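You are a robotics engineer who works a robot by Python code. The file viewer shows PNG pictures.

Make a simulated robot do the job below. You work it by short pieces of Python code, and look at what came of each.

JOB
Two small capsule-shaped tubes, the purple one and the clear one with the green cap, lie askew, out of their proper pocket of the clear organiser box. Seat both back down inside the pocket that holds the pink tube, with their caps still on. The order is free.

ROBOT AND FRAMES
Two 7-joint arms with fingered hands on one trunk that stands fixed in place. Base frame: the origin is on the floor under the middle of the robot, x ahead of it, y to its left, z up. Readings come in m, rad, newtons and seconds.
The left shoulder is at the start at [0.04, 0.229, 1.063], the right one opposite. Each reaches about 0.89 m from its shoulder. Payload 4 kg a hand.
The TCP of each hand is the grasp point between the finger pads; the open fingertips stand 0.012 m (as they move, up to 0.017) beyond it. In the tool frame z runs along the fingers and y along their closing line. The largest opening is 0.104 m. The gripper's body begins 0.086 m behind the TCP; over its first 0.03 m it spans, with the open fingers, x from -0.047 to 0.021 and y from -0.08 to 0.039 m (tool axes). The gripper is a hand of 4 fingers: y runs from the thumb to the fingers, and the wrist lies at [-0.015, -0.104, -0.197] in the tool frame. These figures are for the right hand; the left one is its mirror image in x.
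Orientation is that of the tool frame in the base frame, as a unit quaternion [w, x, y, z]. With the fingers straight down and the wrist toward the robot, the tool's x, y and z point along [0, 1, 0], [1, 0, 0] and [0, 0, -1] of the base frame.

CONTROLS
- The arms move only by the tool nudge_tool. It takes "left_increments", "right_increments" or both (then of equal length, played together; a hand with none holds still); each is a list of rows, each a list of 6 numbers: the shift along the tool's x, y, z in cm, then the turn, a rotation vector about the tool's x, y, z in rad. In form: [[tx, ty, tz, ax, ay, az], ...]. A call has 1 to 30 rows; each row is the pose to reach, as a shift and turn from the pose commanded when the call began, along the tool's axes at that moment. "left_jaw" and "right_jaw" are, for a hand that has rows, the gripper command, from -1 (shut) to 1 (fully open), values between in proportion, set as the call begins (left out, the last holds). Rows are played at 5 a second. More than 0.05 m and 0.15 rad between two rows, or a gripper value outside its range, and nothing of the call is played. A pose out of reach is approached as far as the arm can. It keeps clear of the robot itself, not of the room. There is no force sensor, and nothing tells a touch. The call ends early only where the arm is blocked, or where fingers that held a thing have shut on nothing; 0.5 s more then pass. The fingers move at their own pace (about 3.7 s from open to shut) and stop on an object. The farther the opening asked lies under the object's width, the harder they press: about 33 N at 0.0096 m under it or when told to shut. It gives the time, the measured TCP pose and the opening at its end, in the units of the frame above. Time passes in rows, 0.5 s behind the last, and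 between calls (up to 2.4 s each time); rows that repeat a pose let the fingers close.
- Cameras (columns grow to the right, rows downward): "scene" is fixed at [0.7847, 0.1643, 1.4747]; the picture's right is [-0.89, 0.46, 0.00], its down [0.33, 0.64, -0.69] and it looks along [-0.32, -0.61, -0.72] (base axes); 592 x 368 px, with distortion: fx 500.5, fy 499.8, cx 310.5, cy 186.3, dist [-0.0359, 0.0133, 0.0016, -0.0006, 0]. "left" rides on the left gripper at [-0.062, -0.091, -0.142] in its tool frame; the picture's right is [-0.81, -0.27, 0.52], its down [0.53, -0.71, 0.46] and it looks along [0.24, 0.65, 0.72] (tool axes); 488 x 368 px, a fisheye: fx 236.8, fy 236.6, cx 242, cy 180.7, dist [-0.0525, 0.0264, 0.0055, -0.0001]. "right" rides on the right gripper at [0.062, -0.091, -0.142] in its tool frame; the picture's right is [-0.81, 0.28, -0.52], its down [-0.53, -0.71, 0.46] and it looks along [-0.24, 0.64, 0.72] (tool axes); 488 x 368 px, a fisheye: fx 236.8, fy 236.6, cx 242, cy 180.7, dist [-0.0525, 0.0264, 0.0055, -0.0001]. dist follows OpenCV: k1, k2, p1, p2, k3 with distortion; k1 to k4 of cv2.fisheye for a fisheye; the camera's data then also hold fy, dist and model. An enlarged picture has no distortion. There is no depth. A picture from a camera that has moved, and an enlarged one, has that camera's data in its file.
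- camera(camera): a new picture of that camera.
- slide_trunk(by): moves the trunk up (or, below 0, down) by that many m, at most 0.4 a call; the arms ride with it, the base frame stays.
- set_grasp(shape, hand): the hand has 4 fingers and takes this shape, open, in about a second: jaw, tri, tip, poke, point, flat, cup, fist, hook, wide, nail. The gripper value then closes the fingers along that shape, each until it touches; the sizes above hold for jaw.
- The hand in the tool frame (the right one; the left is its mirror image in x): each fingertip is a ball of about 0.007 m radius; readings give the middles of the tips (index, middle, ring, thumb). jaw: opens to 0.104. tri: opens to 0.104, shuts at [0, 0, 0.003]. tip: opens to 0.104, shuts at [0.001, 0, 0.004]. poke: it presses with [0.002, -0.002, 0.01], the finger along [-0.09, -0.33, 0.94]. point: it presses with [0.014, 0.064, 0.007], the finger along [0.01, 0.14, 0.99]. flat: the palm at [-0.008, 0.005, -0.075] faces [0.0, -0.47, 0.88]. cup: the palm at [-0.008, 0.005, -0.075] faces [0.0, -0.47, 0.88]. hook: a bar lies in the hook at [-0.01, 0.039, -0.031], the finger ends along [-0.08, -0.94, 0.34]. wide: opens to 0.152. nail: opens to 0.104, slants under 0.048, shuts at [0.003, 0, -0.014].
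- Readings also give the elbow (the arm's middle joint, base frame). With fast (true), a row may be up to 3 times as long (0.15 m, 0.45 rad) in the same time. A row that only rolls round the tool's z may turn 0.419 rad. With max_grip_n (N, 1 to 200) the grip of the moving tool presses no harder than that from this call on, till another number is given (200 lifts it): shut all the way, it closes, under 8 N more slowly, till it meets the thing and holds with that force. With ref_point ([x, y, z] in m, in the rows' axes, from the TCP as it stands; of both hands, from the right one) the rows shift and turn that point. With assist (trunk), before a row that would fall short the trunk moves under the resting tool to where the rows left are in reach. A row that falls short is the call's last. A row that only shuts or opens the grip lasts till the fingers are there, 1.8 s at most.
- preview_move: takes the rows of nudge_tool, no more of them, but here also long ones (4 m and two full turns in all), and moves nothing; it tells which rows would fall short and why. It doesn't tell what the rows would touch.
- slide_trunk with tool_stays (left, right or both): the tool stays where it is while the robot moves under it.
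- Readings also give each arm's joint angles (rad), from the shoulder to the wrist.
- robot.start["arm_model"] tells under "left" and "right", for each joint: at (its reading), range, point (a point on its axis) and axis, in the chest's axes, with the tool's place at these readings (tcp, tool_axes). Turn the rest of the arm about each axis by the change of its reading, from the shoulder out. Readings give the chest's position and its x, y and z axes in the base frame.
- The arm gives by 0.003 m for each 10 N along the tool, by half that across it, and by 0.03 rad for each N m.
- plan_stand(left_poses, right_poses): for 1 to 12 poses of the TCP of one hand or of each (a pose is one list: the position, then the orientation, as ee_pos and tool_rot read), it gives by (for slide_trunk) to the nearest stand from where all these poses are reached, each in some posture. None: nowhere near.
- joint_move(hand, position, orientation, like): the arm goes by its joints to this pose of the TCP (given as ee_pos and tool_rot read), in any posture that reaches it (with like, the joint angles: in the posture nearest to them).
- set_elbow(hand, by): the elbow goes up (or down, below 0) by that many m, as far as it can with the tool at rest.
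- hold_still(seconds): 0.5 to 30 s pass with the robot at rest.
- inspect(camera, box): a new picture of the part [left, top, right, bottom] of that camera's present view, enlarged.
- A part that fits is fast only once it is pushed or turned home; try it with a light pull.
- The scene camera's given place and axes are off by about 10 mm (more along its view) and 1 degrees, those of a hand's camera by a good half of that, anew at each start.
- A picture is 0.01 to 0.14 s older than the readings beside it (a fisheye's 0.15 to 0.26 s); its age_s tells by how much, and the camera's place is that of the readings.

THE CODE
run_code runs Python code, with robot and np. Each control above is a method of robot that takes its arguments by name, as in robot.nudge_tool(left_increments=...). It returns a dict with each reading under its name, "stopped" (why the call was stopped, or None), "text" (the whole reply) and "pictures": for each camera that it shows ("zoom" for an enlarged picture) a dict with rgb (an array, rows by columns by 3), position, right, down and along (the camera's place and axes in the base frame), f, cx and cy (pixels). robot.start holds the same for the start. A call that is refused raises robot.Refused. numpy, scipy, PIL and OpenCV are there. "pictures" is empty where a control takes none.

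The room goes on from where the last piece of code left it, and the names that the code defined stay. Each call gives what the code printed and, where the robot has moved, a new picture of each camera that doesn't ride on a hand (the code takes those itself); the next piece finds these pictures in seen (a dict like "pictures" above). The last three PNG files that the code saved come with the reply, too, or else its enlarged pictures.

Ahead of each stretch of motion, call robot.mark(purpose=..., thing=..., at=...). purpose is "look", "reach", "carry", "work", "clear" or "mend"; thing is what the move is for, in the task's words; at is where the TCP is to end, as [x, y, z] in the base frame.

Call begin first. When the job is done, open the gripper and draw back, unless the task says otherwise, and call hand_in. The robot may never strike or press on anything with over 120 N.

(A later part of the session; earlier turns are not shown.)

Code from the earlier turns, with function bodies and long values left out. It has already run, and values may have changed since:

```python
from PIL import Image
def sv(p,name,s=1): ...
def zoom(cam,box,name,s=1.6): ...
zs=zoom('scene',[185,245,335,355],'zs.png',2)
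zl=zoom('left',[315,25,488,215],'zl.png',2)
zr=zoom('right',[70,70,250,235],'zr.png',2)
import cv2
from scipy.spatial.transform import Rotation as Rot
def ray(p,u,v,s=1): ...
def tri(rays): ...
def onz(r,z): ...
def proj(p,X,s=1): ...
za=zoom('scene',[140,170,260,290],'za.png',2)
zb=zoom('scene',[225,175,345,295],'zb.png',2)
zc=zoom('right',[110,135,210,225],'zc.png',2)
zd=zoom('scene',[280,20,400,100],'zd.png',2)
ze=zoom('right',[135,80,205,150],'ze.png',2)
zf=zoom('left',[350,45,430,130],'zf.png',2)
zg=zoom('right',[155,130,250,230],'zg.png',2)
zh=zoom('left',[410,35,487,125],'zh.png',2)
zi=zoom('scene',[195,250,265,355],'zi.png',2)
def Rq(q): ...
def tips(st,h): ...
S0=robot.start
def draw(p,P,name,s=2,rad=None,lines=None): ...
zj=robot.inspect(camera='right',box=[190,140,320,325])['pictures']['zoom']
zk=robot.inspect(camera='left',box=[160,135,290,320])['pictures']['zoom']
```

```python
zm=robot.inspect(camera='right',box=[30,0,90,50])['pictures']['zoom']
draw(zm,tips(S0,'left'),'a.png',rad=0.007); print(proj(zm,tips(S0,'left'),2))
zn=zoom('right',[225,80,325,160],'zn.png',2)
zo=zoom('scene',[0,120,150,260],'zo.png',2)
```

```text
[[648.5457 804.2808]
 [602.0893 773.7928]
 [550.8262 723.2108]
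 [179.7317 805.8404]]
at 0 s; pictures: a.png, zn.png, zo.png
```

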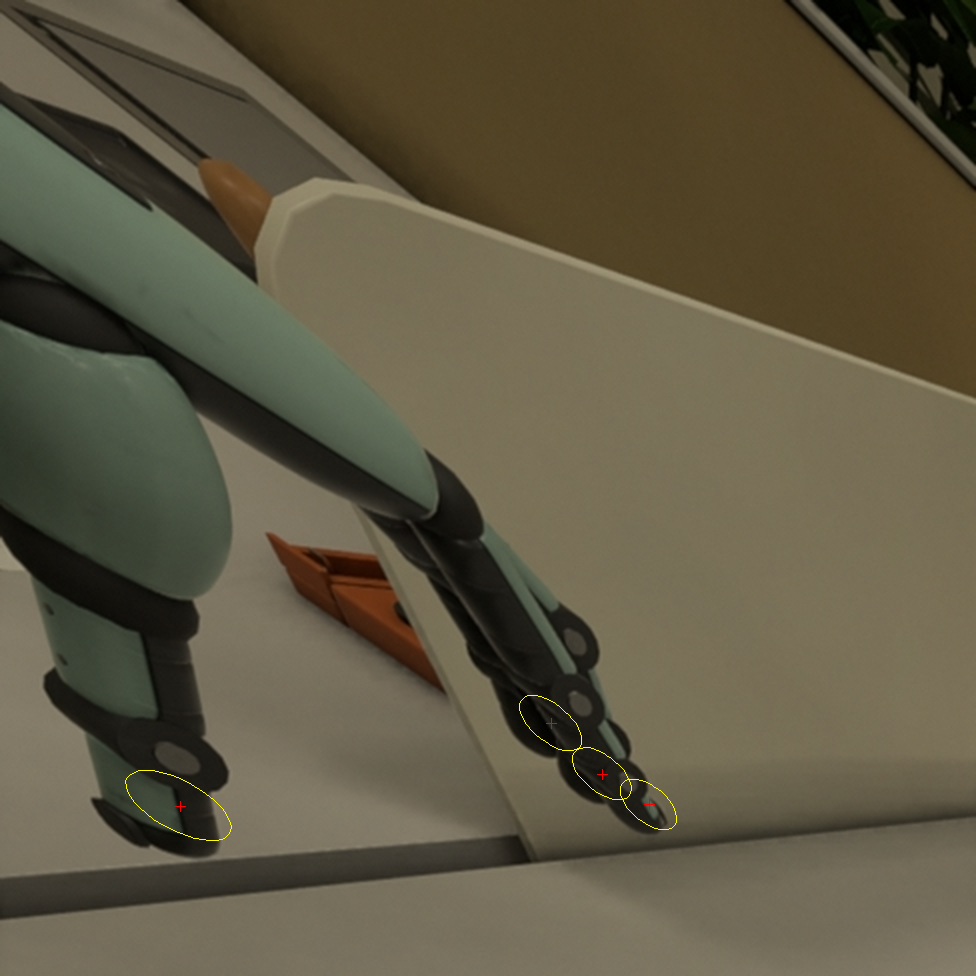

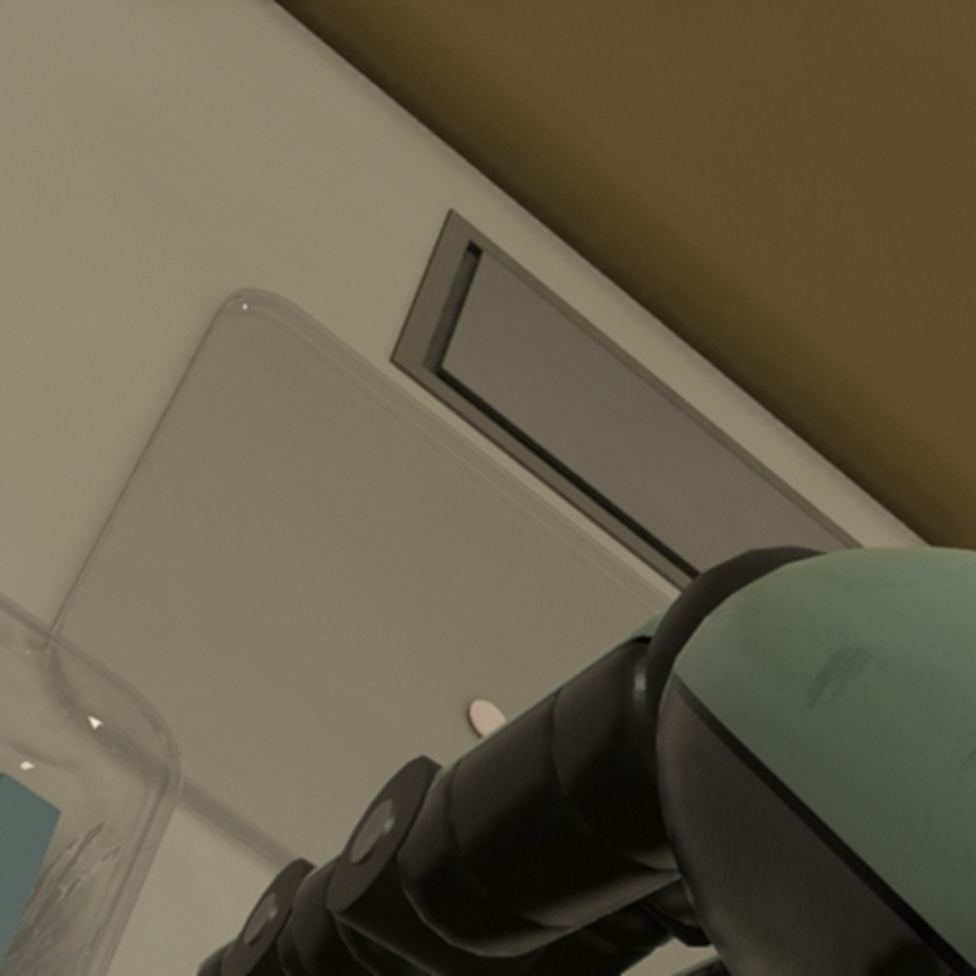

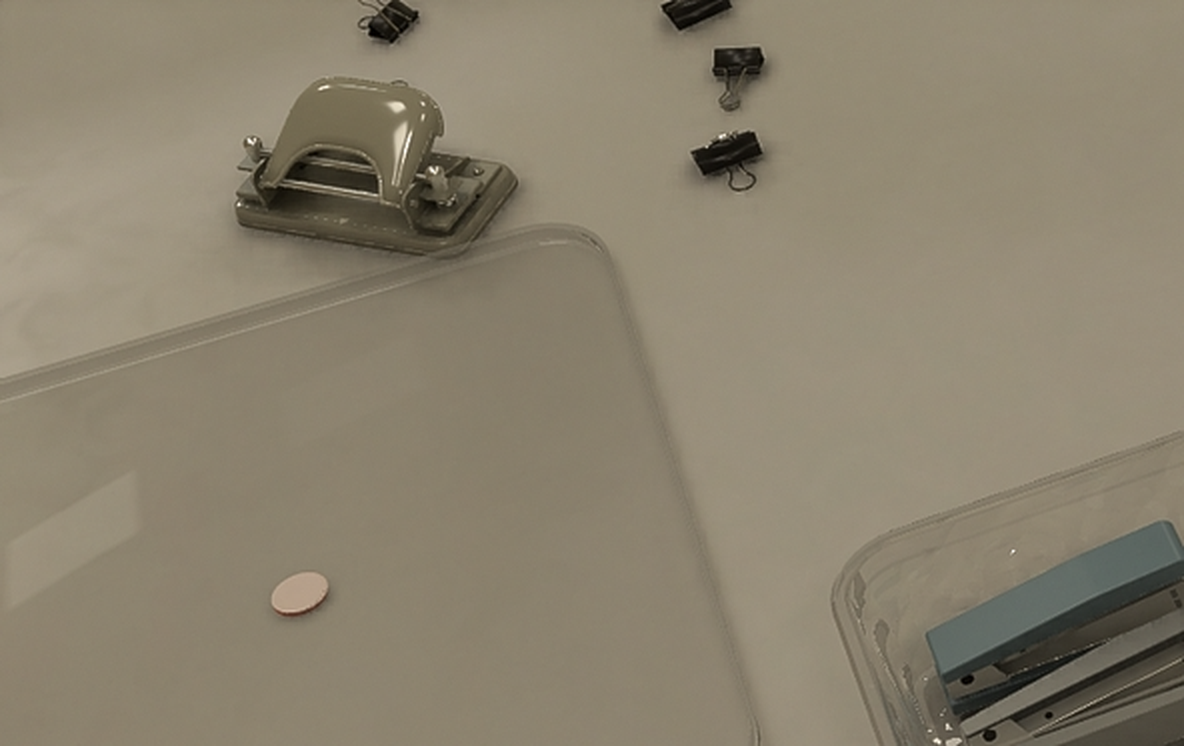

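```python
from scipy.optimize import least_squares
for z in (zs,za,zb,zd,zi,zo): z['cam']=0
for z in (zl,zf,zh,zk): z['cam']=1
for z in (zr,zc,ze,zg,zj,zm,zn): z['cam']=2
def corr(p,E):
    e=E[p['cam']]
    R=np.stack([p['right'],p['down'],p['along']],1)
    U,_,Vt=np.linalg.svd(R);R=U@Vt
    q=dict(p); q['position']=np.array(p['position'])+R@e[:3]
    R2=R@Rot.from_rotvec(e[3:]).as_matrix()
    q['right'],q['down'],q['along']=R2.T
    return q
obs={
'gcap':[(zi,609,463),(zf,166,615),(ze,292,289)],
'pcap':[(zi,466,129),(zf,572,330),(ze,744,586)],
'div1far':[(zi,273,455),(zf,175,470),(ze,645,366)],
'div2far':[(zi,149,117),(zf,549,205),(zr,822,422)],
'midR':[(za,711,216),(zh,820,615),(zg,750,474)],
'x1top':[(zi,796,243),(zf,579,672),(ze,331,710)],
'x1bot':[(zi,810,360),(zf,539,832),(ze,274,875)],
'x2top':[(zb,296,407),(zg,402,251)],
'div2near':[(zb,706,257),(zg,120,692)],
'rivet':[(zi,246,60),(zf,748,271),(zg,607.5,145.5)],
'rivet2':[(zi,325,33),(zf,835,298),(zg,581,203)],
'rivet3':[(za,448,483),(zf,871,204)],
'barcode':[(zb,514,262),(zh,920,813),(zg,372,680)],
'box1':[(zb,522,155),(zg,495,840)],
'box2':[(zb,362,215),(zg,577,640)],
'box3':[(zb,314,399),(zg,425,450)],
'box4':[(zb,472,264),(zg,409,577)],
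'dot':[(zo,299.5,592.5),(zh,409,544),(zn,488,719)],
'tray1':[(zh,90,603),(zn,452,209)],
'tray2':[(zh,172,612),(zn,391,359)],
'knob1':[(zo,252,144),(zh,826,203)],
'knob2':[(zo,436,174),(zh,877,243)],
'pinkcap':[(zs,962,155),(zl,680,822)],
}
TR=tips(S0,'right');TL=tips(S0,'left')
known=[(zd,333,652,TR[0]),(zd,908,461,TR[3]),
(zj,466,150,TR[0]),(zj,528,194,TR[1]),(zj,602,226,TR[2]),(zj,293,780,TR[3]),
(zk,511,189,TL[0]),(zk,451,233,TL[1]),(zk,380,258,TL[2]),(zk,672,790,TL[3]),
(zm,637,809,TL[0]),(zm,588,779,TL[1]),(zm,166,821,TL[3])]
def BA(obs,known,verbose=True):
    names=list(obs)
    X0=np.array([tri([ray(p,u,v,2) for p,u,v in obs[n]])[0] for n in names])
    def rr(p,u,v,X,E):
        q=corr(p,E); o,d=ray(q,u,v,2); w=X-o
        return w-d*(w@d)
    def f(x):
        E=x[:18].reshape(3,6);X=x[18:].reshape(-1,3);r=[]
        for i,n in enumerate(names):
            for p,u,v in obs[n]: r.append(rr(p,u,v,X[i],E)/0.0005)
        for p,u,v,P in known: r.append(rr(p,u,v,P,E)/0.001)
        r.append(E[0]/np.array([.008,.008,.015,.015,.015,.015]))
        for k in (1,2): r.append(E[k]/np.array([.004,.004,.007,.008,.008,.008]))
        return np.concatenate(r)
    s=least_squares(f,np.r_[np.zeros(18),X0.ravel()],loss='soft_l1',f_scale=2,x_scale=0.01)
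    E=s.x[:18].reshape(3,6);X=s.x[18:].reshape(-1,3)
    C=np.sqrt(np.diag(np.linalg.inv(s.jac.T@s.jac)))[18:].reshape(-1,3)
    if verbose:
        print(E)
        for i,n in enumerate(names): print(n,X[i],np.round(C[i]*1000,1),[round(np.linalg.norm(rr(p,u,v,X[i],E))*1000,1) for p,u,v in obs[n]])
        print([round(np.linalg.norm(rr(p,u,v,P,E))*1000,1) for p,u,v,P in known])
    return E,dict(zip(names,X))
E,PX=BA(obs,known)
```

```text
[[-0.0053 -0.0047  0.001   0.0121 -0.0035 -0.0202]
 [ 0.0028 -0.0032 -0.0093  0.0012  0.0086 -0.0003]
 [ 0.0014 -0.0029 -0.0021 -0.0063  0.0035  0.0063]]
gcap [ 0.7139 -0.2279  0.8211] [1.5 0.7 1.7] [np.float64(0.3), np.float64(0.4), np.float64(0.4)]
pcap [ 0.7138 -0.3184  0.8242] [1.6 0.7 1.8] [np.float64(0.3), np.float64(0.3), np.float64(0.4)]
div1far [ 0.7756 -0.2739  0.8004] [1.9 0.7 2.1] [np.float64(0.3), np.float64(0.3), np.float64(0.2)]
div2far [ 0.7759 -0.3712  0.8005] [2.  0.9 2.2] [np.float64(0.1), np.float64(1.0), np.float64(0.9)]
midR [ 0.6548 -0.4638  0.801 ] [1.6 1.2 2.2] [np.float64(0.1), np.float64(0.1), np.float64(0.2)]
x1top [ 0.655  -0.2742  0.7994] [1.4 0.7 1.7] [np.float64(0.2), np.float64(0.4), np.float64(0.4)]
x1bot [ 0.655  -0.2745  0.7501] [1.5 0.7 2. ] [np.float64(0.5), np.float64(0.5), np.float64(0.5)]
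x2top [ 0.6542 -0.3707  0.8017] [1.4 0.8 1.9] [np.float64(0.0), np.float64(0.0)]
div2near [ 0.5289 -0.3703  0.8017] [1.1 0.7 1.8] [np.float64(0.0), np.float64(0.0)]
rivet [ 0.7496 -0.4012  0.7699] [2.  1.1 2.4] [np.float64(0.0), np.float64(0.1), np.float64(0.0)]
rivet2 [ 0.7296 -0.4029  0.767 ] [1.9 1.  2.4] [np.float64(0.1), np.float64(0.1), np.float64(0.1)]
rivet3 [ 0.7497 -0.4307  0.7655] [2.  1.5 2.7] [np.float64(0.1), np.float64(0.1)]
barcode [ 0.5719 -0.4127  0.7771] [1.3 0.9 2.1] [np.float64(0.1), np.float64(0.3), np.float64(0.2)]
box1 [ 0.5528 -0.4505  0.7786] [1.3 1.1 2.3] [np.float64(0.1), np.float64(0.1)]
box2 [ 0.6058 -0.4485  0.7788] [1.5 1.1 2.3] [np.float64(0.2), np.float64(0.2)]
box3 [ 0.6404 -0.4006  0.7628] [1.6 1.  2.3] [np.float64(0.9), np.float64(0.9)]
box4 [ 0.588  -0.4067  0.7918] [1.3 1.  2.1] [np.float64(1.0), np.float64(1.0)]
dot [ 0.9487 -0.5836  0.7503] [3.5 2.5 3.7] [np.float64(0.3), np.float64(0.1), np.float64(0.3)]
tray1 [ 1.2464 -0.4985  0.7491] [6.1 2.7 4.7] [np.float64(0.3), np.float64(0.3)]
tray2 [ 1.1014 -0.4967  0.7522] [4.7 2.4 4.1] [np.float64(1.2), np.float64(1.2)]
knob1 [ 0.9312 -0.8057  0.7797] [3.8 4.4 4.4] [np.float64(0.2), np.float64(0.2)]
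knob2 [ 0.8686 -0.7567  0.7783] [3.2 3.9 4. ] [np.float64(0.0), np.float64(0.0)]
pinkcap [ 0.5473 -0.2878  0.76  ] [1.3 1.3 2. ] [np.float64(0.0), np.float64(0.0)]
[np.float64(0.6), np.float64(0.4), np.float64(0.2), np.float64(1.1), np.float64(0.5), np.float64(1.5), np.float64(0.6), np.float64(0.7), np.float64(0.5), np.float64(1.6), np.float64(0.9), np.float64(0.3), np.float64(0.6)]
at 0 s; pictures: none, as the robot has not moved
```

```python
def capmask(p,kind):
    a=cv2.GaussianBlur(p['rgb'],(3,3),0).astype(float);r,g,b=a[...,0],a[...,1],a[...,2]
    if kind=='g': m=(g-r)>25
    else: m=(b-g)>1
    n,lab,st,_=cv2.connectedComponentsWithStats(cv2.morphologyEx(m.astype(np.uint8),cv2.MORPH_OPEN,np.ones((3,3))))
    k=1+np.argmax(st[1:,4]);return lab==k
def capmodel(x):
    cx,cy,zb,h,w,yaw,n,rt=x
    th=np.linspace(0,2*np.pi,96,endpoint=False)
    rad=(np.abs(np.cos(th))**n+np.abs(np.sin(th))**n)**(-1/n)
    out=[]
    for zz,ww in [(0,w/2)]+[(h-rt+rt*np.sin(a),w/2-rt+rt*np.cos(a)) for a in np.linspace(0,np.pi/2,7)]:
        out.append(np.stack([cx+ww*rad*np.cos(th+yaw),cy+ww*rad*np.sin(th+yaw),np.full(len(th),zb+zz)],1))
    return np.concatenate(out)
D=np.stack([np.cos(np.linspace(0,2*np.pi,48,endpoint=False)),np.sin(np.linspace(0,2*np.pi,48,endpoint=False))])
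def fitcap(ps,kind,c0):
    sup=[]
    for p in ps:
        vv,uu=np.nonzero(capmask(p,kind)); sup.append((np.stack([uu,vv],1)@D).max(0)+0.3)
    best=None
    for y0 in (0,0.4,0.8,1.2):
        def f(x):
            P=capmodel(x[:8]);r=[]
            for i,p in enumerate(ps):
                r.append(((proj(corr(p,E),P)+x[8+2*i:10+2*i])@D).max(0)-sup[i])
            r.append(x[8:]*0.5)
            return np.concatenate(r)
        s=least_squares(f,np.r_[c0[0],c0[1],c0[2]-0.008,0.016,0.023,y0,3.5,0.003,np.zeros(2*len(ps))],x_scale=np.r_[[.001]*5,.1,.5,.001,np.ones(2*len(ps))],loss='soft_l1')
        if best is None or s.cost<best.cost: best=s
    print(kind,best.x[:8],'yaw',np.degrees(best.x[5])%90,'rms',np.sqrt(np.mean(best.fun**2)),best.x[8:]); return best.x[:8]
G=fitcap([zi,zf,ze],'g',PX['gcap']);Pp=fitcap([zi,zf,ze],'p',PX['pcap'])
def rc(p,u,v,s=2): return ray(corr(p,E),u,v,s)
# pocket floor edge and pink tube
for n,(p,u,v,zz) in {'floor near edge':(zb,690,400,.751),'floor near edge2':(zb,850,650,.751),'pink end a':(zb,522,655,.761),'pink end b':(zb,543,710,.761),'pink end c':(zc,372,232,.765),'pink end d':(zc,425,272,.765),'pinkcap end':(zb,805,570,.762)}.items(): print(n,onz(rc(p,u,v),zz))
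# rim lines
for zz in (0.80,0.81,0.82):
    print(zz,'near',onz(rc(zb,870,450),zz)[0],onz(rc(zr,400,672),zz)[0],'far',onz(rc(zi,150,255),zz)[0],onz(rc(ze,620,302),zz)[0],'left',onz(rc(zr,330,316),zz)[1],onz(rc(zl,380,838),zz)[1])
```

```text
code9:11: RuntimeWarning: overflow encountered in power
  rad=(np.abs(np.cos(th))**n+np.abs(np.sin(th))**n)**(-1/n)
code9:11: RuntimeWarning: divide by zero encountered in power
  rad=(np.abs(np.cos(th))**n+np.abs(np.sin(th))**n)**(-1/n)
code3:25: RuntimeWarning: invalid value encountered in matmul
  c=np.stack([X@np.array(p['right']),X@np.array(p['down']),X@np.array(p['along'])],1)
code3:31: RuntimeWarning: invalid value encountered in divide
  uv=np.stack([p['cx']+p['f']*c[:,0]/c[:,2],p['cy']+p['f']*c[:,1]/c[:,2]],1)
g [ 0.7135 -0.2279  0.8151  0.0145  0.0219  0.6031  3.0296  0.0022] yaw 34.552395099326844 rms 0.45146738028174754 [-1.3556  0.3275 -0.4888  0.6744 -0.295   0.0701]
p [ 0.7119 -0.3186  0.8197  0.0149  0.0192  0.9881  2.8186  0.0023] yaw 56.61365235023072 rms 1.851933544155971 [-4.6515  2.8076 -5.0298  4.775   0.2454  0.2373]
floor near edge [ 0.5384 -0.3616  0.751 ]
floor near edge2 [ 0.5368 -0.2629  0.751 ]
pink end a [ 0.6214 -0.295   0.761 ]
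pink end b [ 0.6233 -0.2765  0.761 ]
pink end c [ 0.6221 -0.2793  0.765 ]
pink end d [ 0.6202 -0.2942  0.765 ]
pinkcap end [ 0.5396 -0.2854  0.762 ]
0.8 near 0.5186041396811718 0.5090106341555298 far 0.7856949272561405 0.7876681260455044 left -0.16419039174138783 -0.1633735325721872
0.81 near 0.5225745793101622 0.5045341290508286 far 0.7857216841606396 0.7757859180186453 left -0.1694948830699078 -0.1598586492043674
0.82 near 0.5265450189391523 0.5000576239461274 far 0.7857484410651386 0.7639037099917863 left -0.17479937439842763 -0.15634376583654763
at 0 s; pictures: none, as the robot has not moved
```

```python
import warnings; warnings.filterwarnings('ignore')
out={'zi':[(414,125),(417,105),(424,88),(436,76),(455,73),(480,73),(500,77),(513,90),(517,110),(519,140),(514,163),(505,178),(490,185),(465,187),(445,185),(430,176),(419,158),(415,140)],
'zf':[(500,365),(501,335),(506,312),(520,294),(545,278),(580,264),(610,258),(630,261),(643,277),(647,300),(641,330),(635,358),(618,376),(585,391),(550,400),(520,402),(505,392)],
'ze':[(672,590),(676,572),(690,545),(708,525),(735,516),(762,517),(784,530),(803,555),(816,582),(815,602),(803,622),(788,644),(765,654),(735,655),(710,645),(690,625),(676,604)]}
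def fitout(ps,outs,c0):
    sup=[(((np.array(o)+.5)/2-.5)@D).max(0)+0.15 for o in outs];best=None
    for y0 in (0,0.4,0.8,1.2):
        def f(x):
            P=capmodel(np.r_[x[:6],3.0,0.0022]);r=[]
            for i,p in enumerate(ps): r.append(((proj(corr(p,E),P)+x[6+2*i:8+2*i])@D).max(0)-sup[i])
            r.append(x[6:]*0.5);return np.concatenate(r)
        s=least_squares(f,np.r_[c0[0],c0[1],c0[2]-0.008,0.016,0.023,y0,np.zeros(2*len(ps))],x_scale=np.r_[[.001]*5,.1,np.ones(2*len(ps))],loss='soft_l1')
        if best is None or s.cost<best.cost: best=s
    print(best.x[:6],'yaw',np.degrees(best.x[5])%90,np.sqrt(np.mean(best.fun**2)),best.x[6:]);return np.r_[best.x[:6],3.0,.0022]
Pp=fitout([zi,zf,ze],[out['zi'],out['zf'],out['ze']],PX['pcap'])
def ring(x,z,w):
    th=np.linspace(0,2*np.pi,25);n=3;rad=(np.abs(np.cos(th))**n+np.abs(np.sin(th))**n)**(-1/n)
    return np.stack([x[0]+w/2*rad*np.cos(th+x[5]),x[1]+w/2*rad*np.sin(th+x[5]),np.full(25,z)],1)
L=[ring(G,.751,.019),ring(Pp,.751,.017),ring(G,G[2],G[4]),ring(Pp,Pp[2],Pp[4]),
[[.538,-.275,.751],[.654,-.275,.751],[.654,-.37,.751],[.538,-.37,.751],[.538,-.275,.751]],
[[.52,-.17,.806],[.786,-.17,.806],[.786,-.474,.806],[.52,-.474,.806],[.52,-.17,.806]]]
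draw(corr(zs,E),None,'a.png',lines=L);draw(corr(zr,E),None,'b.png',lines=L);draw(corr(zf,E),None,'c.png',lines=L)
```

```text
[ 0.7138 -0.3185  0.8172  0.0149  0.0209 -0.5199] yaw 60.21047376768421 0.5865799719577349 [ 0.2047 -0.3095  0.0195  0.4315 -0.392  -0.2246]
at 0 s; pictures: a.png, b.png, c.png
```

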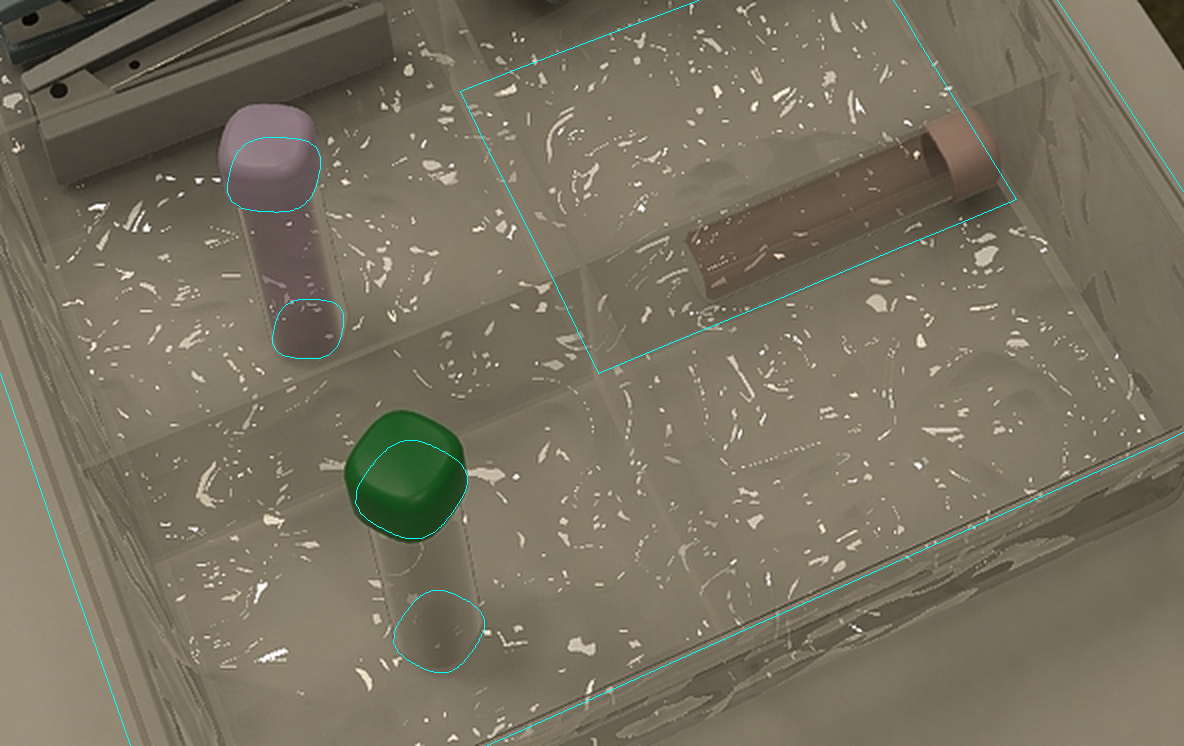

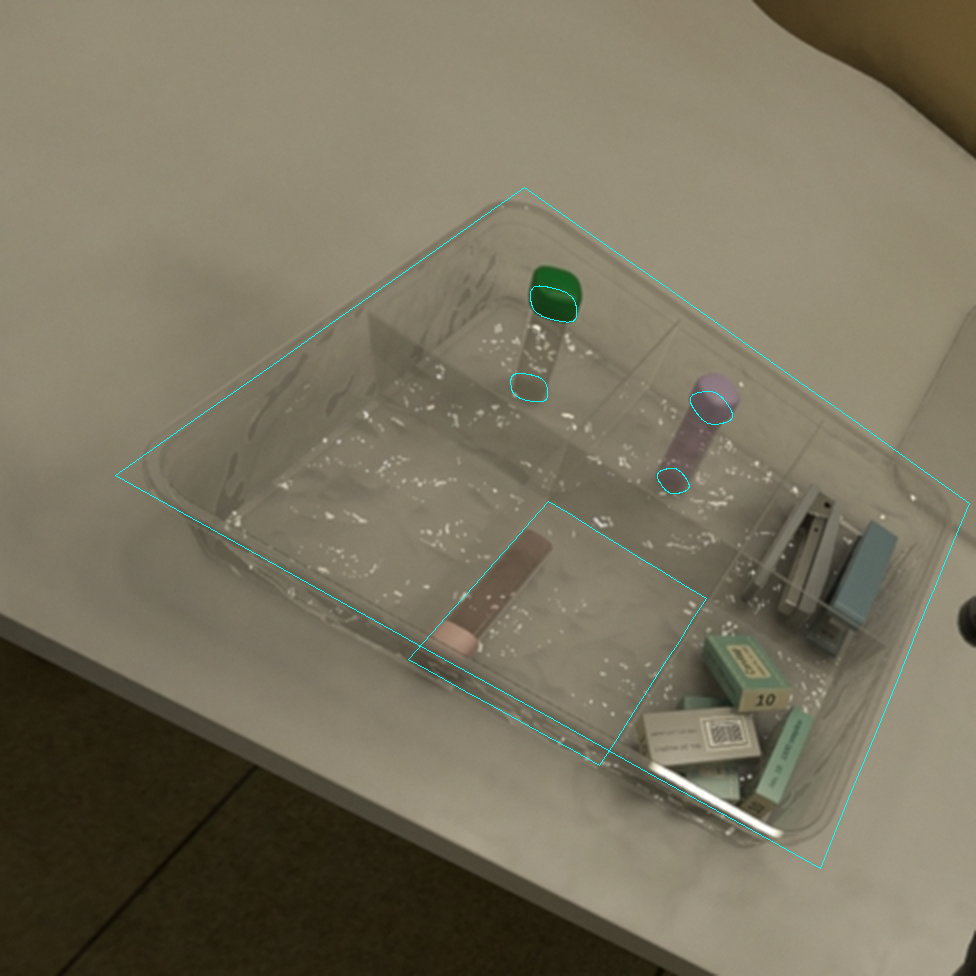

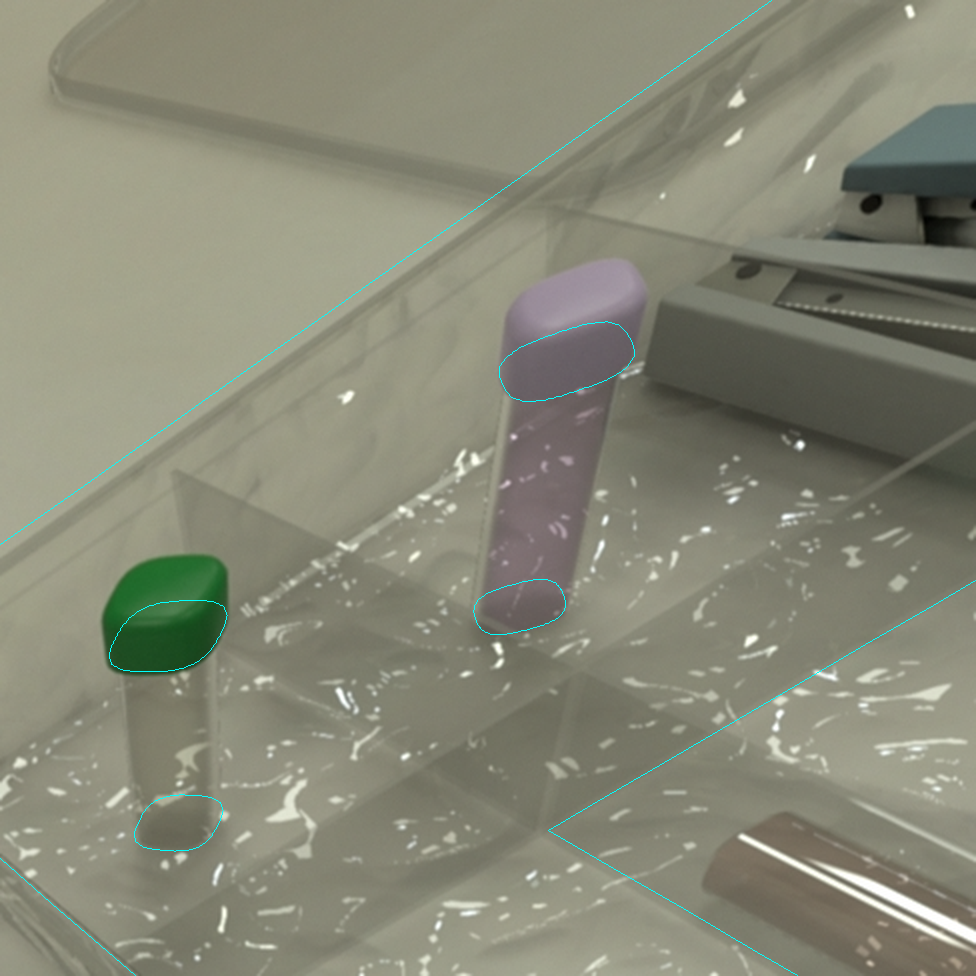

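```python
AM=robot.start['arm_model']['right']
def fk(q,st=None,all=False):
    st=st or S0
    R=np.eye(3);t=np.zeros(3);P=[]
    for i in range(7):
        p=np.array(AM['point'][i]);a=np.array(AM['axis'][i]);a=a/np.linalg.norm(a)
        P.append(R@p+t)
        Ri=Rot.from_rotvec(a*(q[i]-AM['at'][i])).as_matrix()
        t=R@(p-Ri@p)+t;R=R@Ri
    C=np.array(st['chest axes']).T;c=np.array(st['chest position'])
    pos=c+C@(R@np.array(AM['tcp'])+t);Rt=C@R@np.array(AM['tool_axes']).T
    return (pos,Rt,[c+C@p for p in P]) if all else (pos,Rt)
print(fk(S0['right_joint angles']))
def Rz(a): return Rot.from_euler('z',a,degrees=True).as_matrix()
def Ry(a): return Rot.from_euler('y',a,degrees=True).as_matrix()
def Rx(a): return Rot.from_euler('x',a,degrees=True).as_matrix()
H0=np.array([[0,0,1],[0,-1,0],[1,0,0]],float).T
def hand(yaw,pitch,roll=0): return Rz(yaw)@Rx(roll)@Ry(pitch)@H0
def quat(R):
    q=Rot.from_matrix(R).as_quat();return [float(q[3]),float(q[0]),float(q[1]),float(q[2])]
lo,hi=np.array(AM['range']).T
def ik(p,R,q0):
    q0=np.clip(q0,lo+.02,hi-.02)
    def f(q):
        a,b=fk(q);return np.r_[(a-p)*100,Rot.from_matrix(b@R.T).as_rotvec()*30,(q-q0)*0.3]
    s=least_squares(f,q0,bounds=(lo+.01,hi-.01));return s.x,np.linalg.norm(s.fun[:6])
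from scipy.spatial.transform import Slerp
def interp(A,B,n):
    sl=Slerp([0,1],Rot.from_matrix([A[1],B[1]]))
    return [(np.array(A[0])*(1-t)+np.array(B[0])*t,sl(t).as_matrix()) for t in np.linspace(0,1,n+1)[1:]]
cur=(np.array(S0['right_ee_pos']),Rq(S0['right_tool_rot']))
W=[cur,([.68,-.25,.86],hand(34,45)),([.714,-.228,.81],hand(34,45)),([.714,-.228,.88],hand(34,45)),([.61,-.335,.84],hand(0,110)),([.61,-.335,.765],hand(0,110)),([.61,-.335,.85],hand(0,110)),([.69,-.35,.86],hand(60,45)),([.714,-.318,.81],hand(60,45))]
q=np.array(S0['right_joint angles'])
for A,B in zip(W[:-1],W[1:]):
    for p,R in interp(A,B,8): q,e=ik(p,R,q)
    P=fk(q,all=True)[2];print(B[0],q.round(2),round(e,3),'elbow',P[3],'wrist',P[5])
def rows(c,poses): return [[float(v) for v in np.r_[c[1].T@(np.array(p)-c[0])*100,Rot.from_matrix(c[1].T@R).as_rotvec()]] for p,R in poses]
print(robot.preview_move(right_increments=rows(cur,W[1:]))['text'])
```

```text
(array([ 0.4158, -0.4284,  1.0377]), array([[-0.001 ,  0.9999,  0.012 ],
       [ 1.    ,  0.001 , -0.0049],
       [-0.0049,  0.012 , -0.9999]]))
[0.68, -0.25, 0.86] [ 0.65  0.47 -0.41  1.78  0.13 -1.39  1.67] 0.001 elbow [ 0.2523 -0.3753  0.8336] wrist [ 0.4972 -0.2474  0.9888]
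[0.714, -0.228, 0.81] [ 0.67  0.39 -0.47  1.59  0.04 -1.24  1.7 ] 0.0 elbow [ 0.2613 -0.3476  0.8263] wrist [ 0.5312 -0.2254  0.9388]
[0.714, -0.228, 0.88] [ 0.77  0.39 -0.45  1.64  0.11 -1.39  1.65] 0.0 elbow [ 0.2853 -0.3492  0.8519] wrist [ 0.5312 -0.2254  1.0088]
[0.61, -0.335, 0.84] [ 1.59  0.41 -1.75  0.87  1.21 -2.    1.82] 0.004 elbow [ 0.3677 -0.3398  1.0646] wrist [ 0.6633 -0.2306  1.0305]
[0.61, -0.335, 0.765] [ 1.47  0.37 -1.77  0.79  1.19 -1.88  1.85] 0.0 elbow [ 0.3695 -0.3269  1.0251] wrist [ 0.6633 -0.2306  0.9555]
[0.61, -0.335, 0.85] [ 1.62  0.41 -1.78  0.88  1.25 -2.    1.82] 0.001 elbow [ 0.3676 -0.3397  1.0735] wrist [ 0.6633 -0.2306  1.0405]
[0.69, -0.35, 0.86] [ 1.42  1.09 -1.58  1.48  1.22 -0.48  1.39] 0.005 elbow [ 0.2251 -0.5198  1.0363] wrist [ 0.5245 -0.4277  0.9888]
[0.714, -0.318, 0.81] [ 1.34  0.96 -1.58  1.37  1.07 -0.41  1.51] 0.0 elbow [ 0.2562 -0.4939  1.012 ] wrist [ 0.5485 -0.3958  0.9388]
every row is in reach
right fingertips at the last pose, as now bent (base frame): [[0.767, -0.34, 0.814], [0.762, -0.351, 0.801], [0.755, -0.364, 0.792], [0.663, -0.286, 0.81]]
at 0 s; pictures: scene
```

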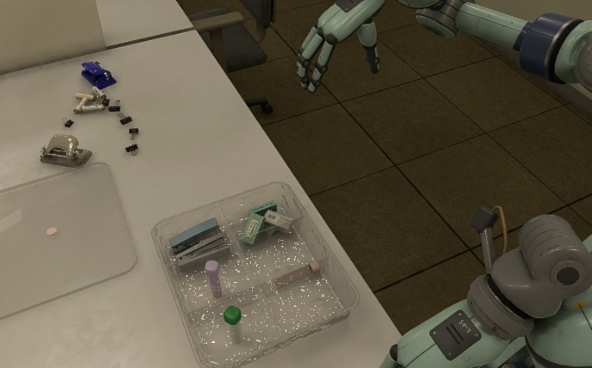

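```python
robot.mark(purpose='reach',thing='clear tube with the green cap',at=[0.712,-0.229,0.81])
st=robot.set_grasp(shape='tip',hand='right')
print(st['text'])
z1=robot.inspect(camera='scene',box=[270,0,420,100])['pictures']['zoom'];z1['cam']=0
draw(corr(z1,E),tips(st,'right'),'a.png',rad=.007)
r=robot.camera(camera='right')['pictures']['right'];sv(r,'b.png',2)
```

```text
t: 0.9
left_ee_pos: [0.567, 0.001, 0.9214]
left_tool_rot: [-0.001, 0.707, 0.707, -0.002]
left_gripper_width: 0.1035
left_shape: jaw
left_fingertips: [[-0.0063, 0.0583, 0.0028], [0.0108, 0.0587, 0.0041], [0.0284, 0.0606, -0.0002], [0.0007, -0.0586, 0.0018]]
left_joint angles: [1.005, 0.003, -0.668, 1.775, 0.241, -2.039, 0.749]
left_elbow: [0.3427, 0.209, 0.8981]
right_ee_pos: [0.43, -0.4291, 1.0312]
right_tool_rot: [0.001, 0.706, 0.708, -0.004]
right_gripper_width: 0.1029
right_shape: tip
right_fingertips: [[0.0007, 0.0581, 0.0031], [-0.0093, -0.0039, -0.0423], [-0.0251, -0.0084, -0.0498], [-0.0005, -0.0593, 0.0021]]
right_joint angles: [0.639, 1.325, 0.089, 2.094, 1.388, -1.758, 0.489]
right_elbow: [0.1141, -0.5652, 1.0159]
trunk travel left (down, up): [-0.268, 0.239]
chest position: [0.0148, -0.0001, 1.0639]
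chest axes: [[0.9999, -0.0002, -0.0137], [0.0002, 1.0, 0.0001], [0.0137, -0.0001, 0.9999]]
at 1 s; pictures: scene, a.png, b.png
```

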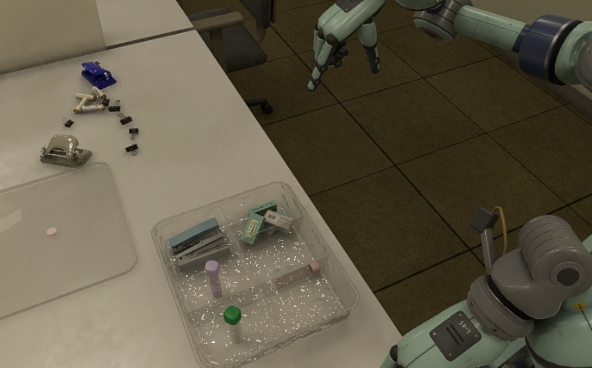

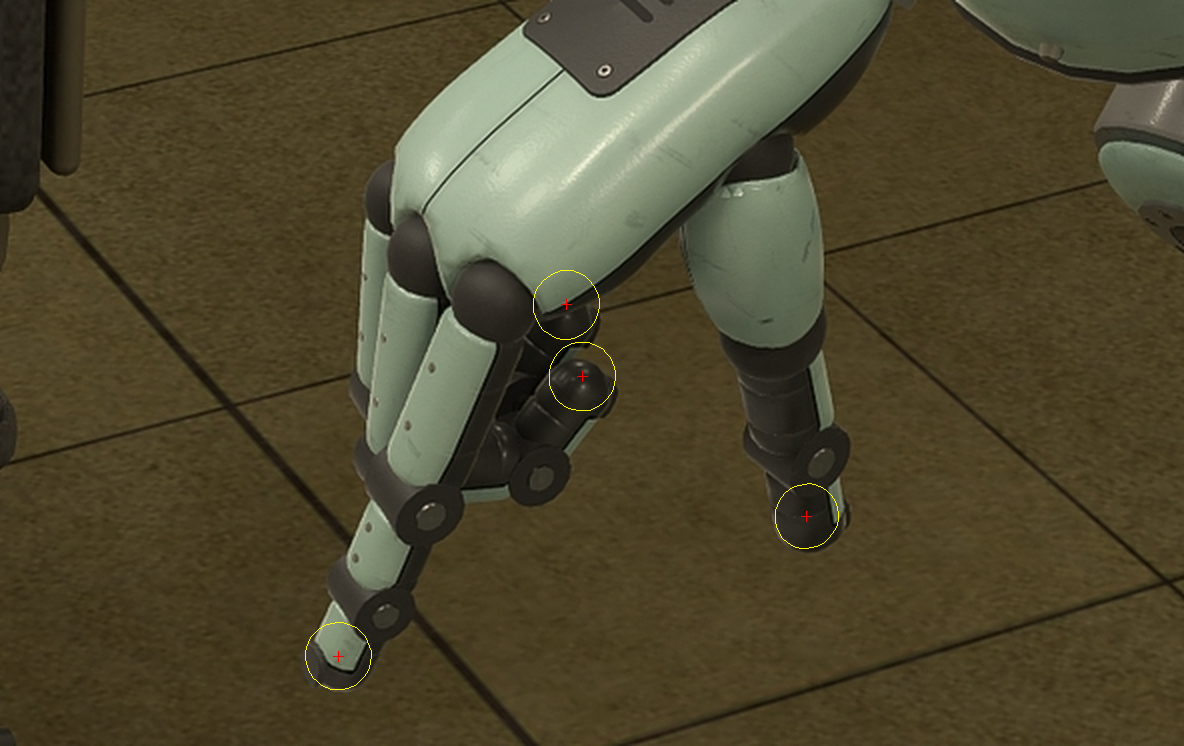

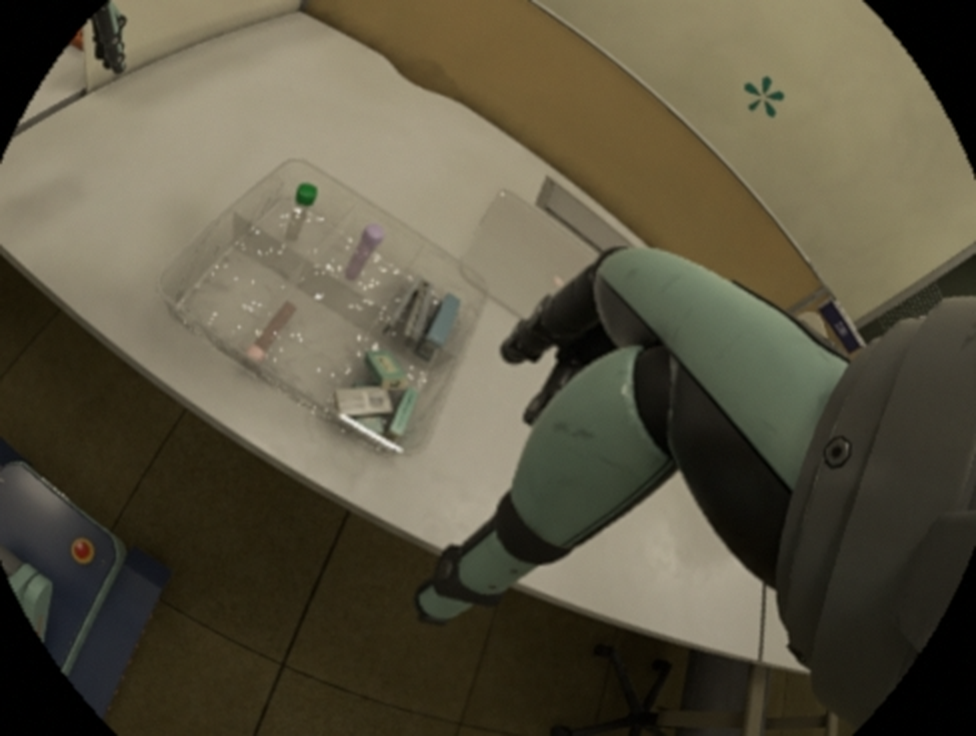

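```python
TIP=np.array([0.0005,0,0.004])
def pose(st): return (np.array(st['right_ee_pos']),Rq(st['right_tool_rot']))
def at(g,R): return (np.array(g,float)-R@TIP,R)
def ease(n): t=np.linspace(0,1,n+1)[1:]; return 0.5*t+0.5*(3*t*t-2*t**3)
def seg(A,B,n):
    sl=Slerp([0,1],Rot.from_matrix([A[1],B[1]]))
    return [(np.array(A[0])*(1-t)+np.array(B[0])*t,sl(min(t,1)).as_matrix()) for t in ease(n)]
def go(poses,**kw):
    global st
    st=robot.nudge_tool(right_increments=rows(pose(st),poses),**kw)
    p,R=pose(st)
    print('t',st['t'],'stopped',st['stopped'],'pos',p,'err mm',(p-poses[-1][0])*1000,'rot err',Rot.from_matrix(R@poses[-1][1].T).as_rotvec(),'w',st['right_gripper_width'])
    print('q',st['right_joint angles'],'elbow',st['right_elbow'],'tips',np.array(st['right_fingertips']).tolist(),'chest',st['chest position'])
CAM={'scene':0,'left':1,'right':2}
def full(cam):
    p=robot.camera(camera=cam)['pictures'][cam];p['cam']=CAM[cam];return p
def look(cam,X,half):
    p=full(cam);u,v=proj(corr(p,E),np.array(X,float))[0];H,Wd=p['rgb'].shape[:2]
    hw=half*(1.6 if cam=='scene' else 1)
    z=robot.inspect(camera=cam,box=[int(max(0,u-hw)),int(max(0,v-half)),int(min(Wd,u+hw)),int(min(H,v+half))])['pictures']['zoom'];z['cam']=CAM[cam];return z
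Rg=hand(34.5,47)
gg=np.array([0.7137,-0.2279,0.808])
pre=at(gg-0.036*Rz(34.5)[:,0]+[0,0,0.042],Rg)
robot.mark(purpose='reach',thing='clear tube with the green cap',at=[float(v) for v in at(gg,Rg)[0]])
go(seg(pose(st),pre,14),right_jaw=-0.2)
a1=look('scene',gg+[-.03,-.02,.05],42);b1=look('right',gg+[-.01,-.01,.01],60);c1=look('left',gg+[-.03,-.02,.05],50);S1=st
for p,n in ((a1,'a.png'),(b1,'b.png'),(c1,'c.png')): draw(corr(p,E),tips(st,'right'),n,rad=.007,lines=[ring(G,.751,.019),ring(G,G[2],G[4])])
```

```text
t 4.8 stopped None pos [ 0.6815 -0.2488  0.8551] err mm [0.0181 1.2429 2.5156] rot err [-0.0011 -0.0074 -0.0008] w 0.0405
q [0.665, 0.504, -0.438, 1.826, 0.145, -1.435, 1.681] elbow [0.2492, -0.3855, 0.8382] tips [[0.0009, 0.0277, 0.0036], [-0.0084, -0.0038, -0.0466], [-0.0251, -0.0067, -0.0547], [-0.0001, -0.0275, 0.0032]] chest [0.0144, 0.0001, 1.0619]
at 5 s; pictures: scene, a.png, b.png, c.png
```

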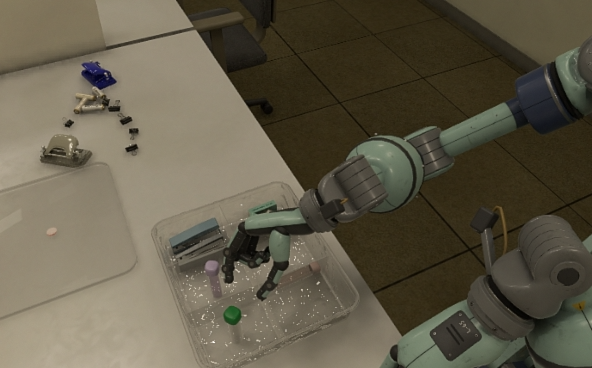

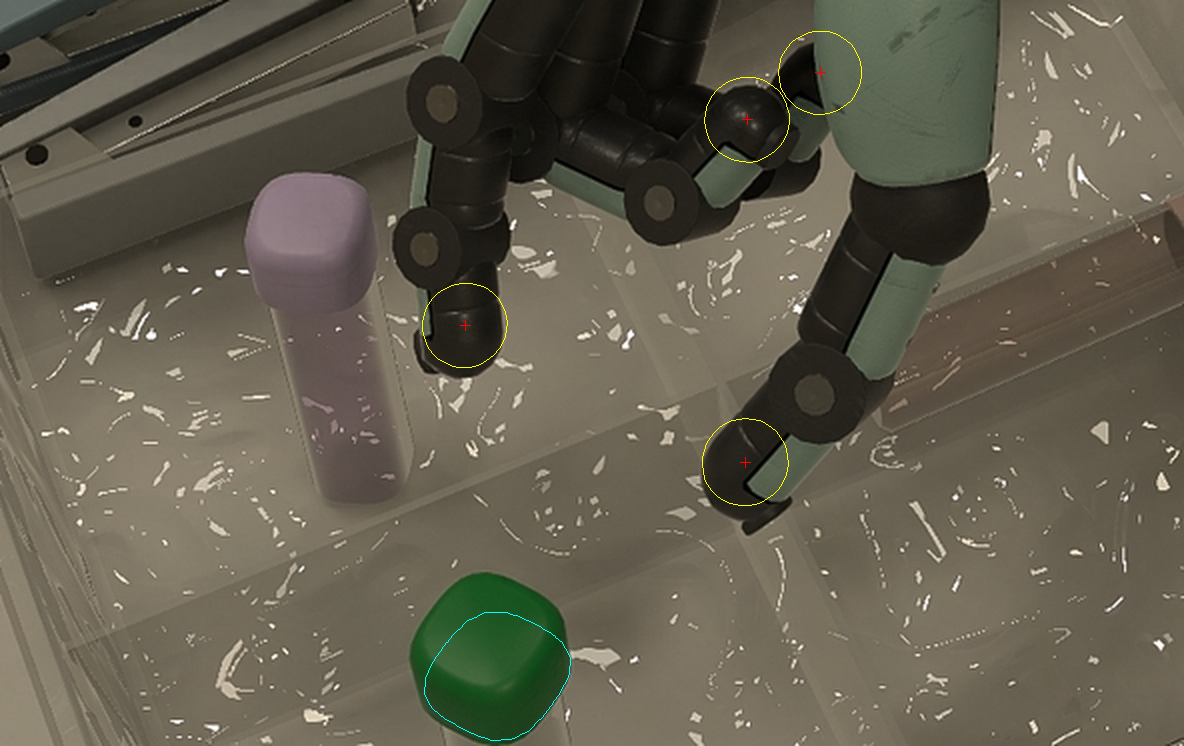

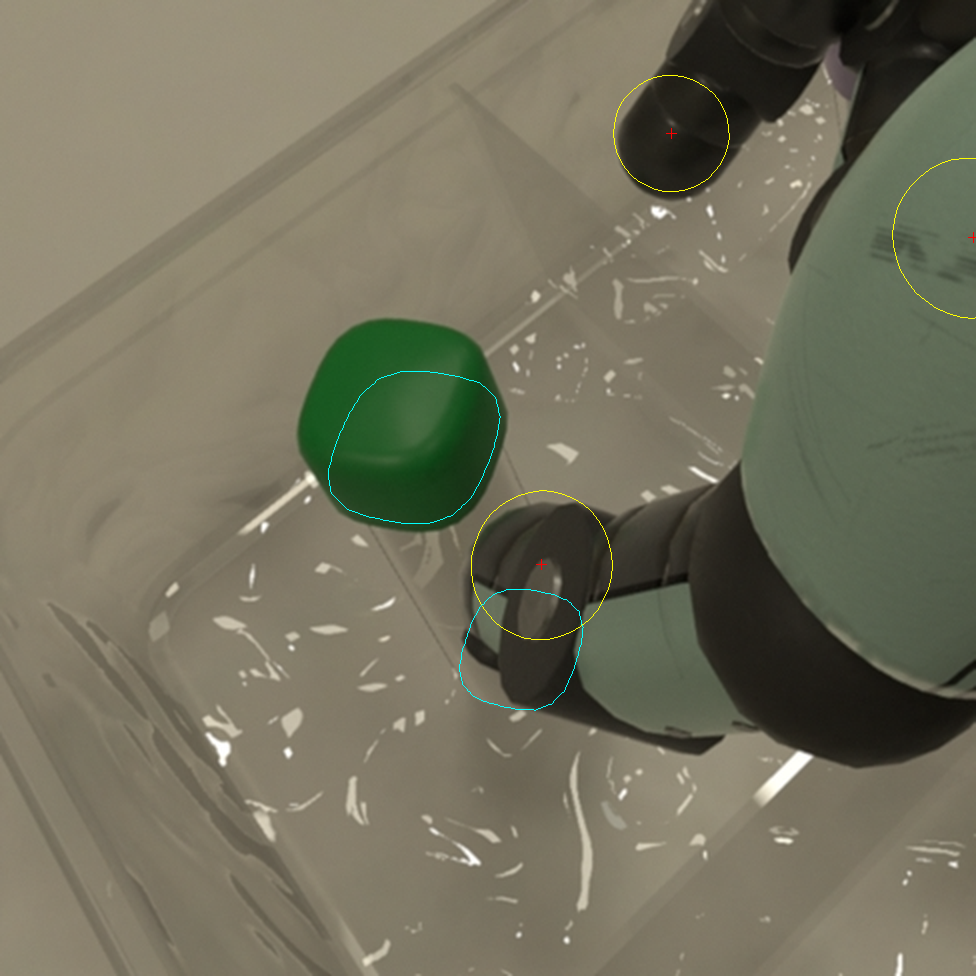

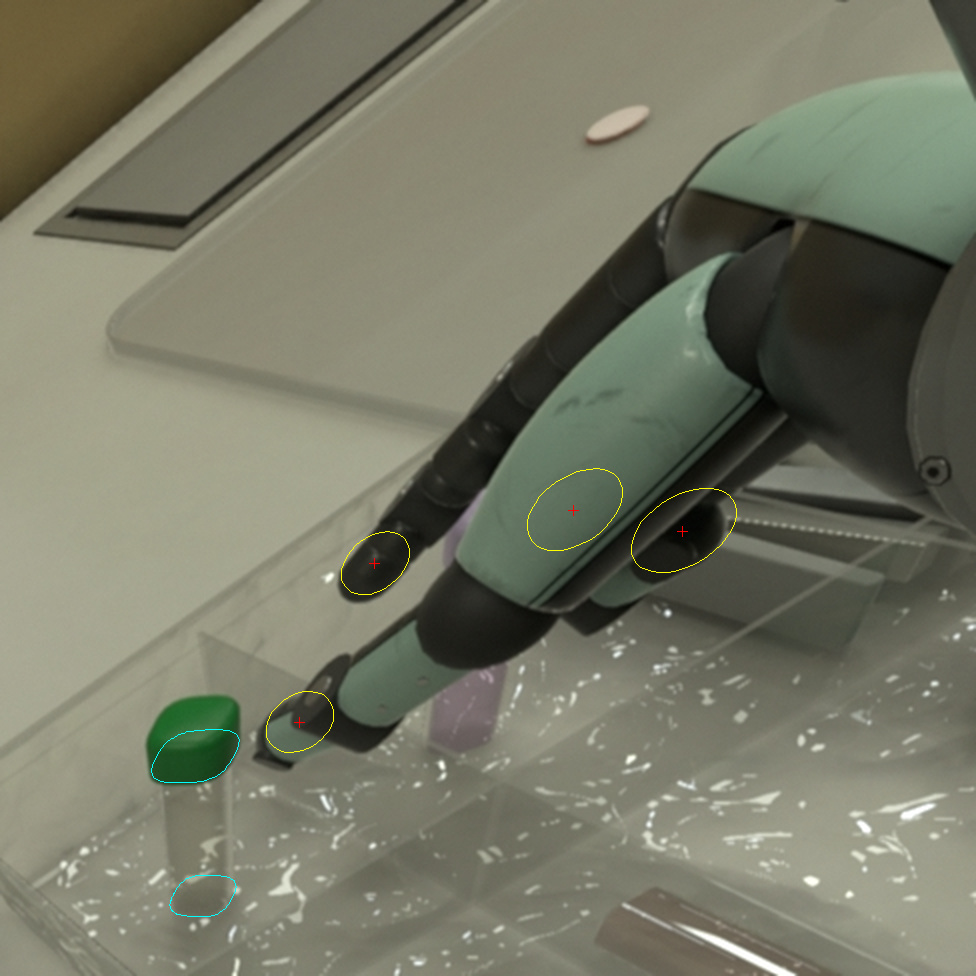

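```python
def ontool(p,u,v,x,stt):
    o,d=rc(p,u,v);P,R=pose(stt);o=R.T@(o-P);d=R.T@d
    return o+d*(x-o[0])/d[0]
for n,u,v,x in [('itip',463,337,.001),('iDIP',423,248,.010),('iPIP',440,103,.014),('mtip',752,125,-.0084),('mDIP',659,202,-.001),('mPIP',510,135,-.002),('ttip',745,477,0),('tIP',815,394,.009),('tMCP',920,200,.002),('rDIPfar',790,165,-.036),('rPIP',600,110,-.021)]:
    print(n,ontool(a1,u,v,x,S1))
print(pose(S1)[1].T@rc(a1,659,202)[1])
print(tri([rc(a1,491,659),rc(b1,402,425),rc(c1,194,740)]))
print(tri([rc(zi,273,455),rc(b1,453,85),rc(c1,200,633)]))
a2=robot.inspect(camera='scene',box=[205,195,335,305])['pictures']['zoom'];a2['cam']=0;sv(a2,'a.png',2)
sv(full('right'),'b.png',2)
```

```text
itip [0.001  0.0272 0.0056]
iDIP [ 0.01    0.0354 -0.0083]
iPIP [ 0.014   0.0394 -0.0331]
mtip [-0.0084 -0.0051 -0.0461]
mDIP [-0.001   0.0029 -0.0296]
mPIP [-0.002   0.0329 -0.0284]
ttip [ 0.     -0.0285  0.0055]
tIP [ 0.009  -0.0382 -0.0154]
tMCP [ 0.002  -0.0411 -0.0498]
rDIPfar [-0.036  -0.0032 -0.0348]
rPIP [-0.021   0.0273 -0.0334]
[-0.8867  0.37    0.2771]
(array([ 0.7138, -0.228 ,  0.8205]), [0.2, 0.5, 0.4])
(array([ 0.7757, -0.2738,  0.8006]), [0.4, 0.4, 0.1])
at 5 s; pictures: a.png, b.png
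```

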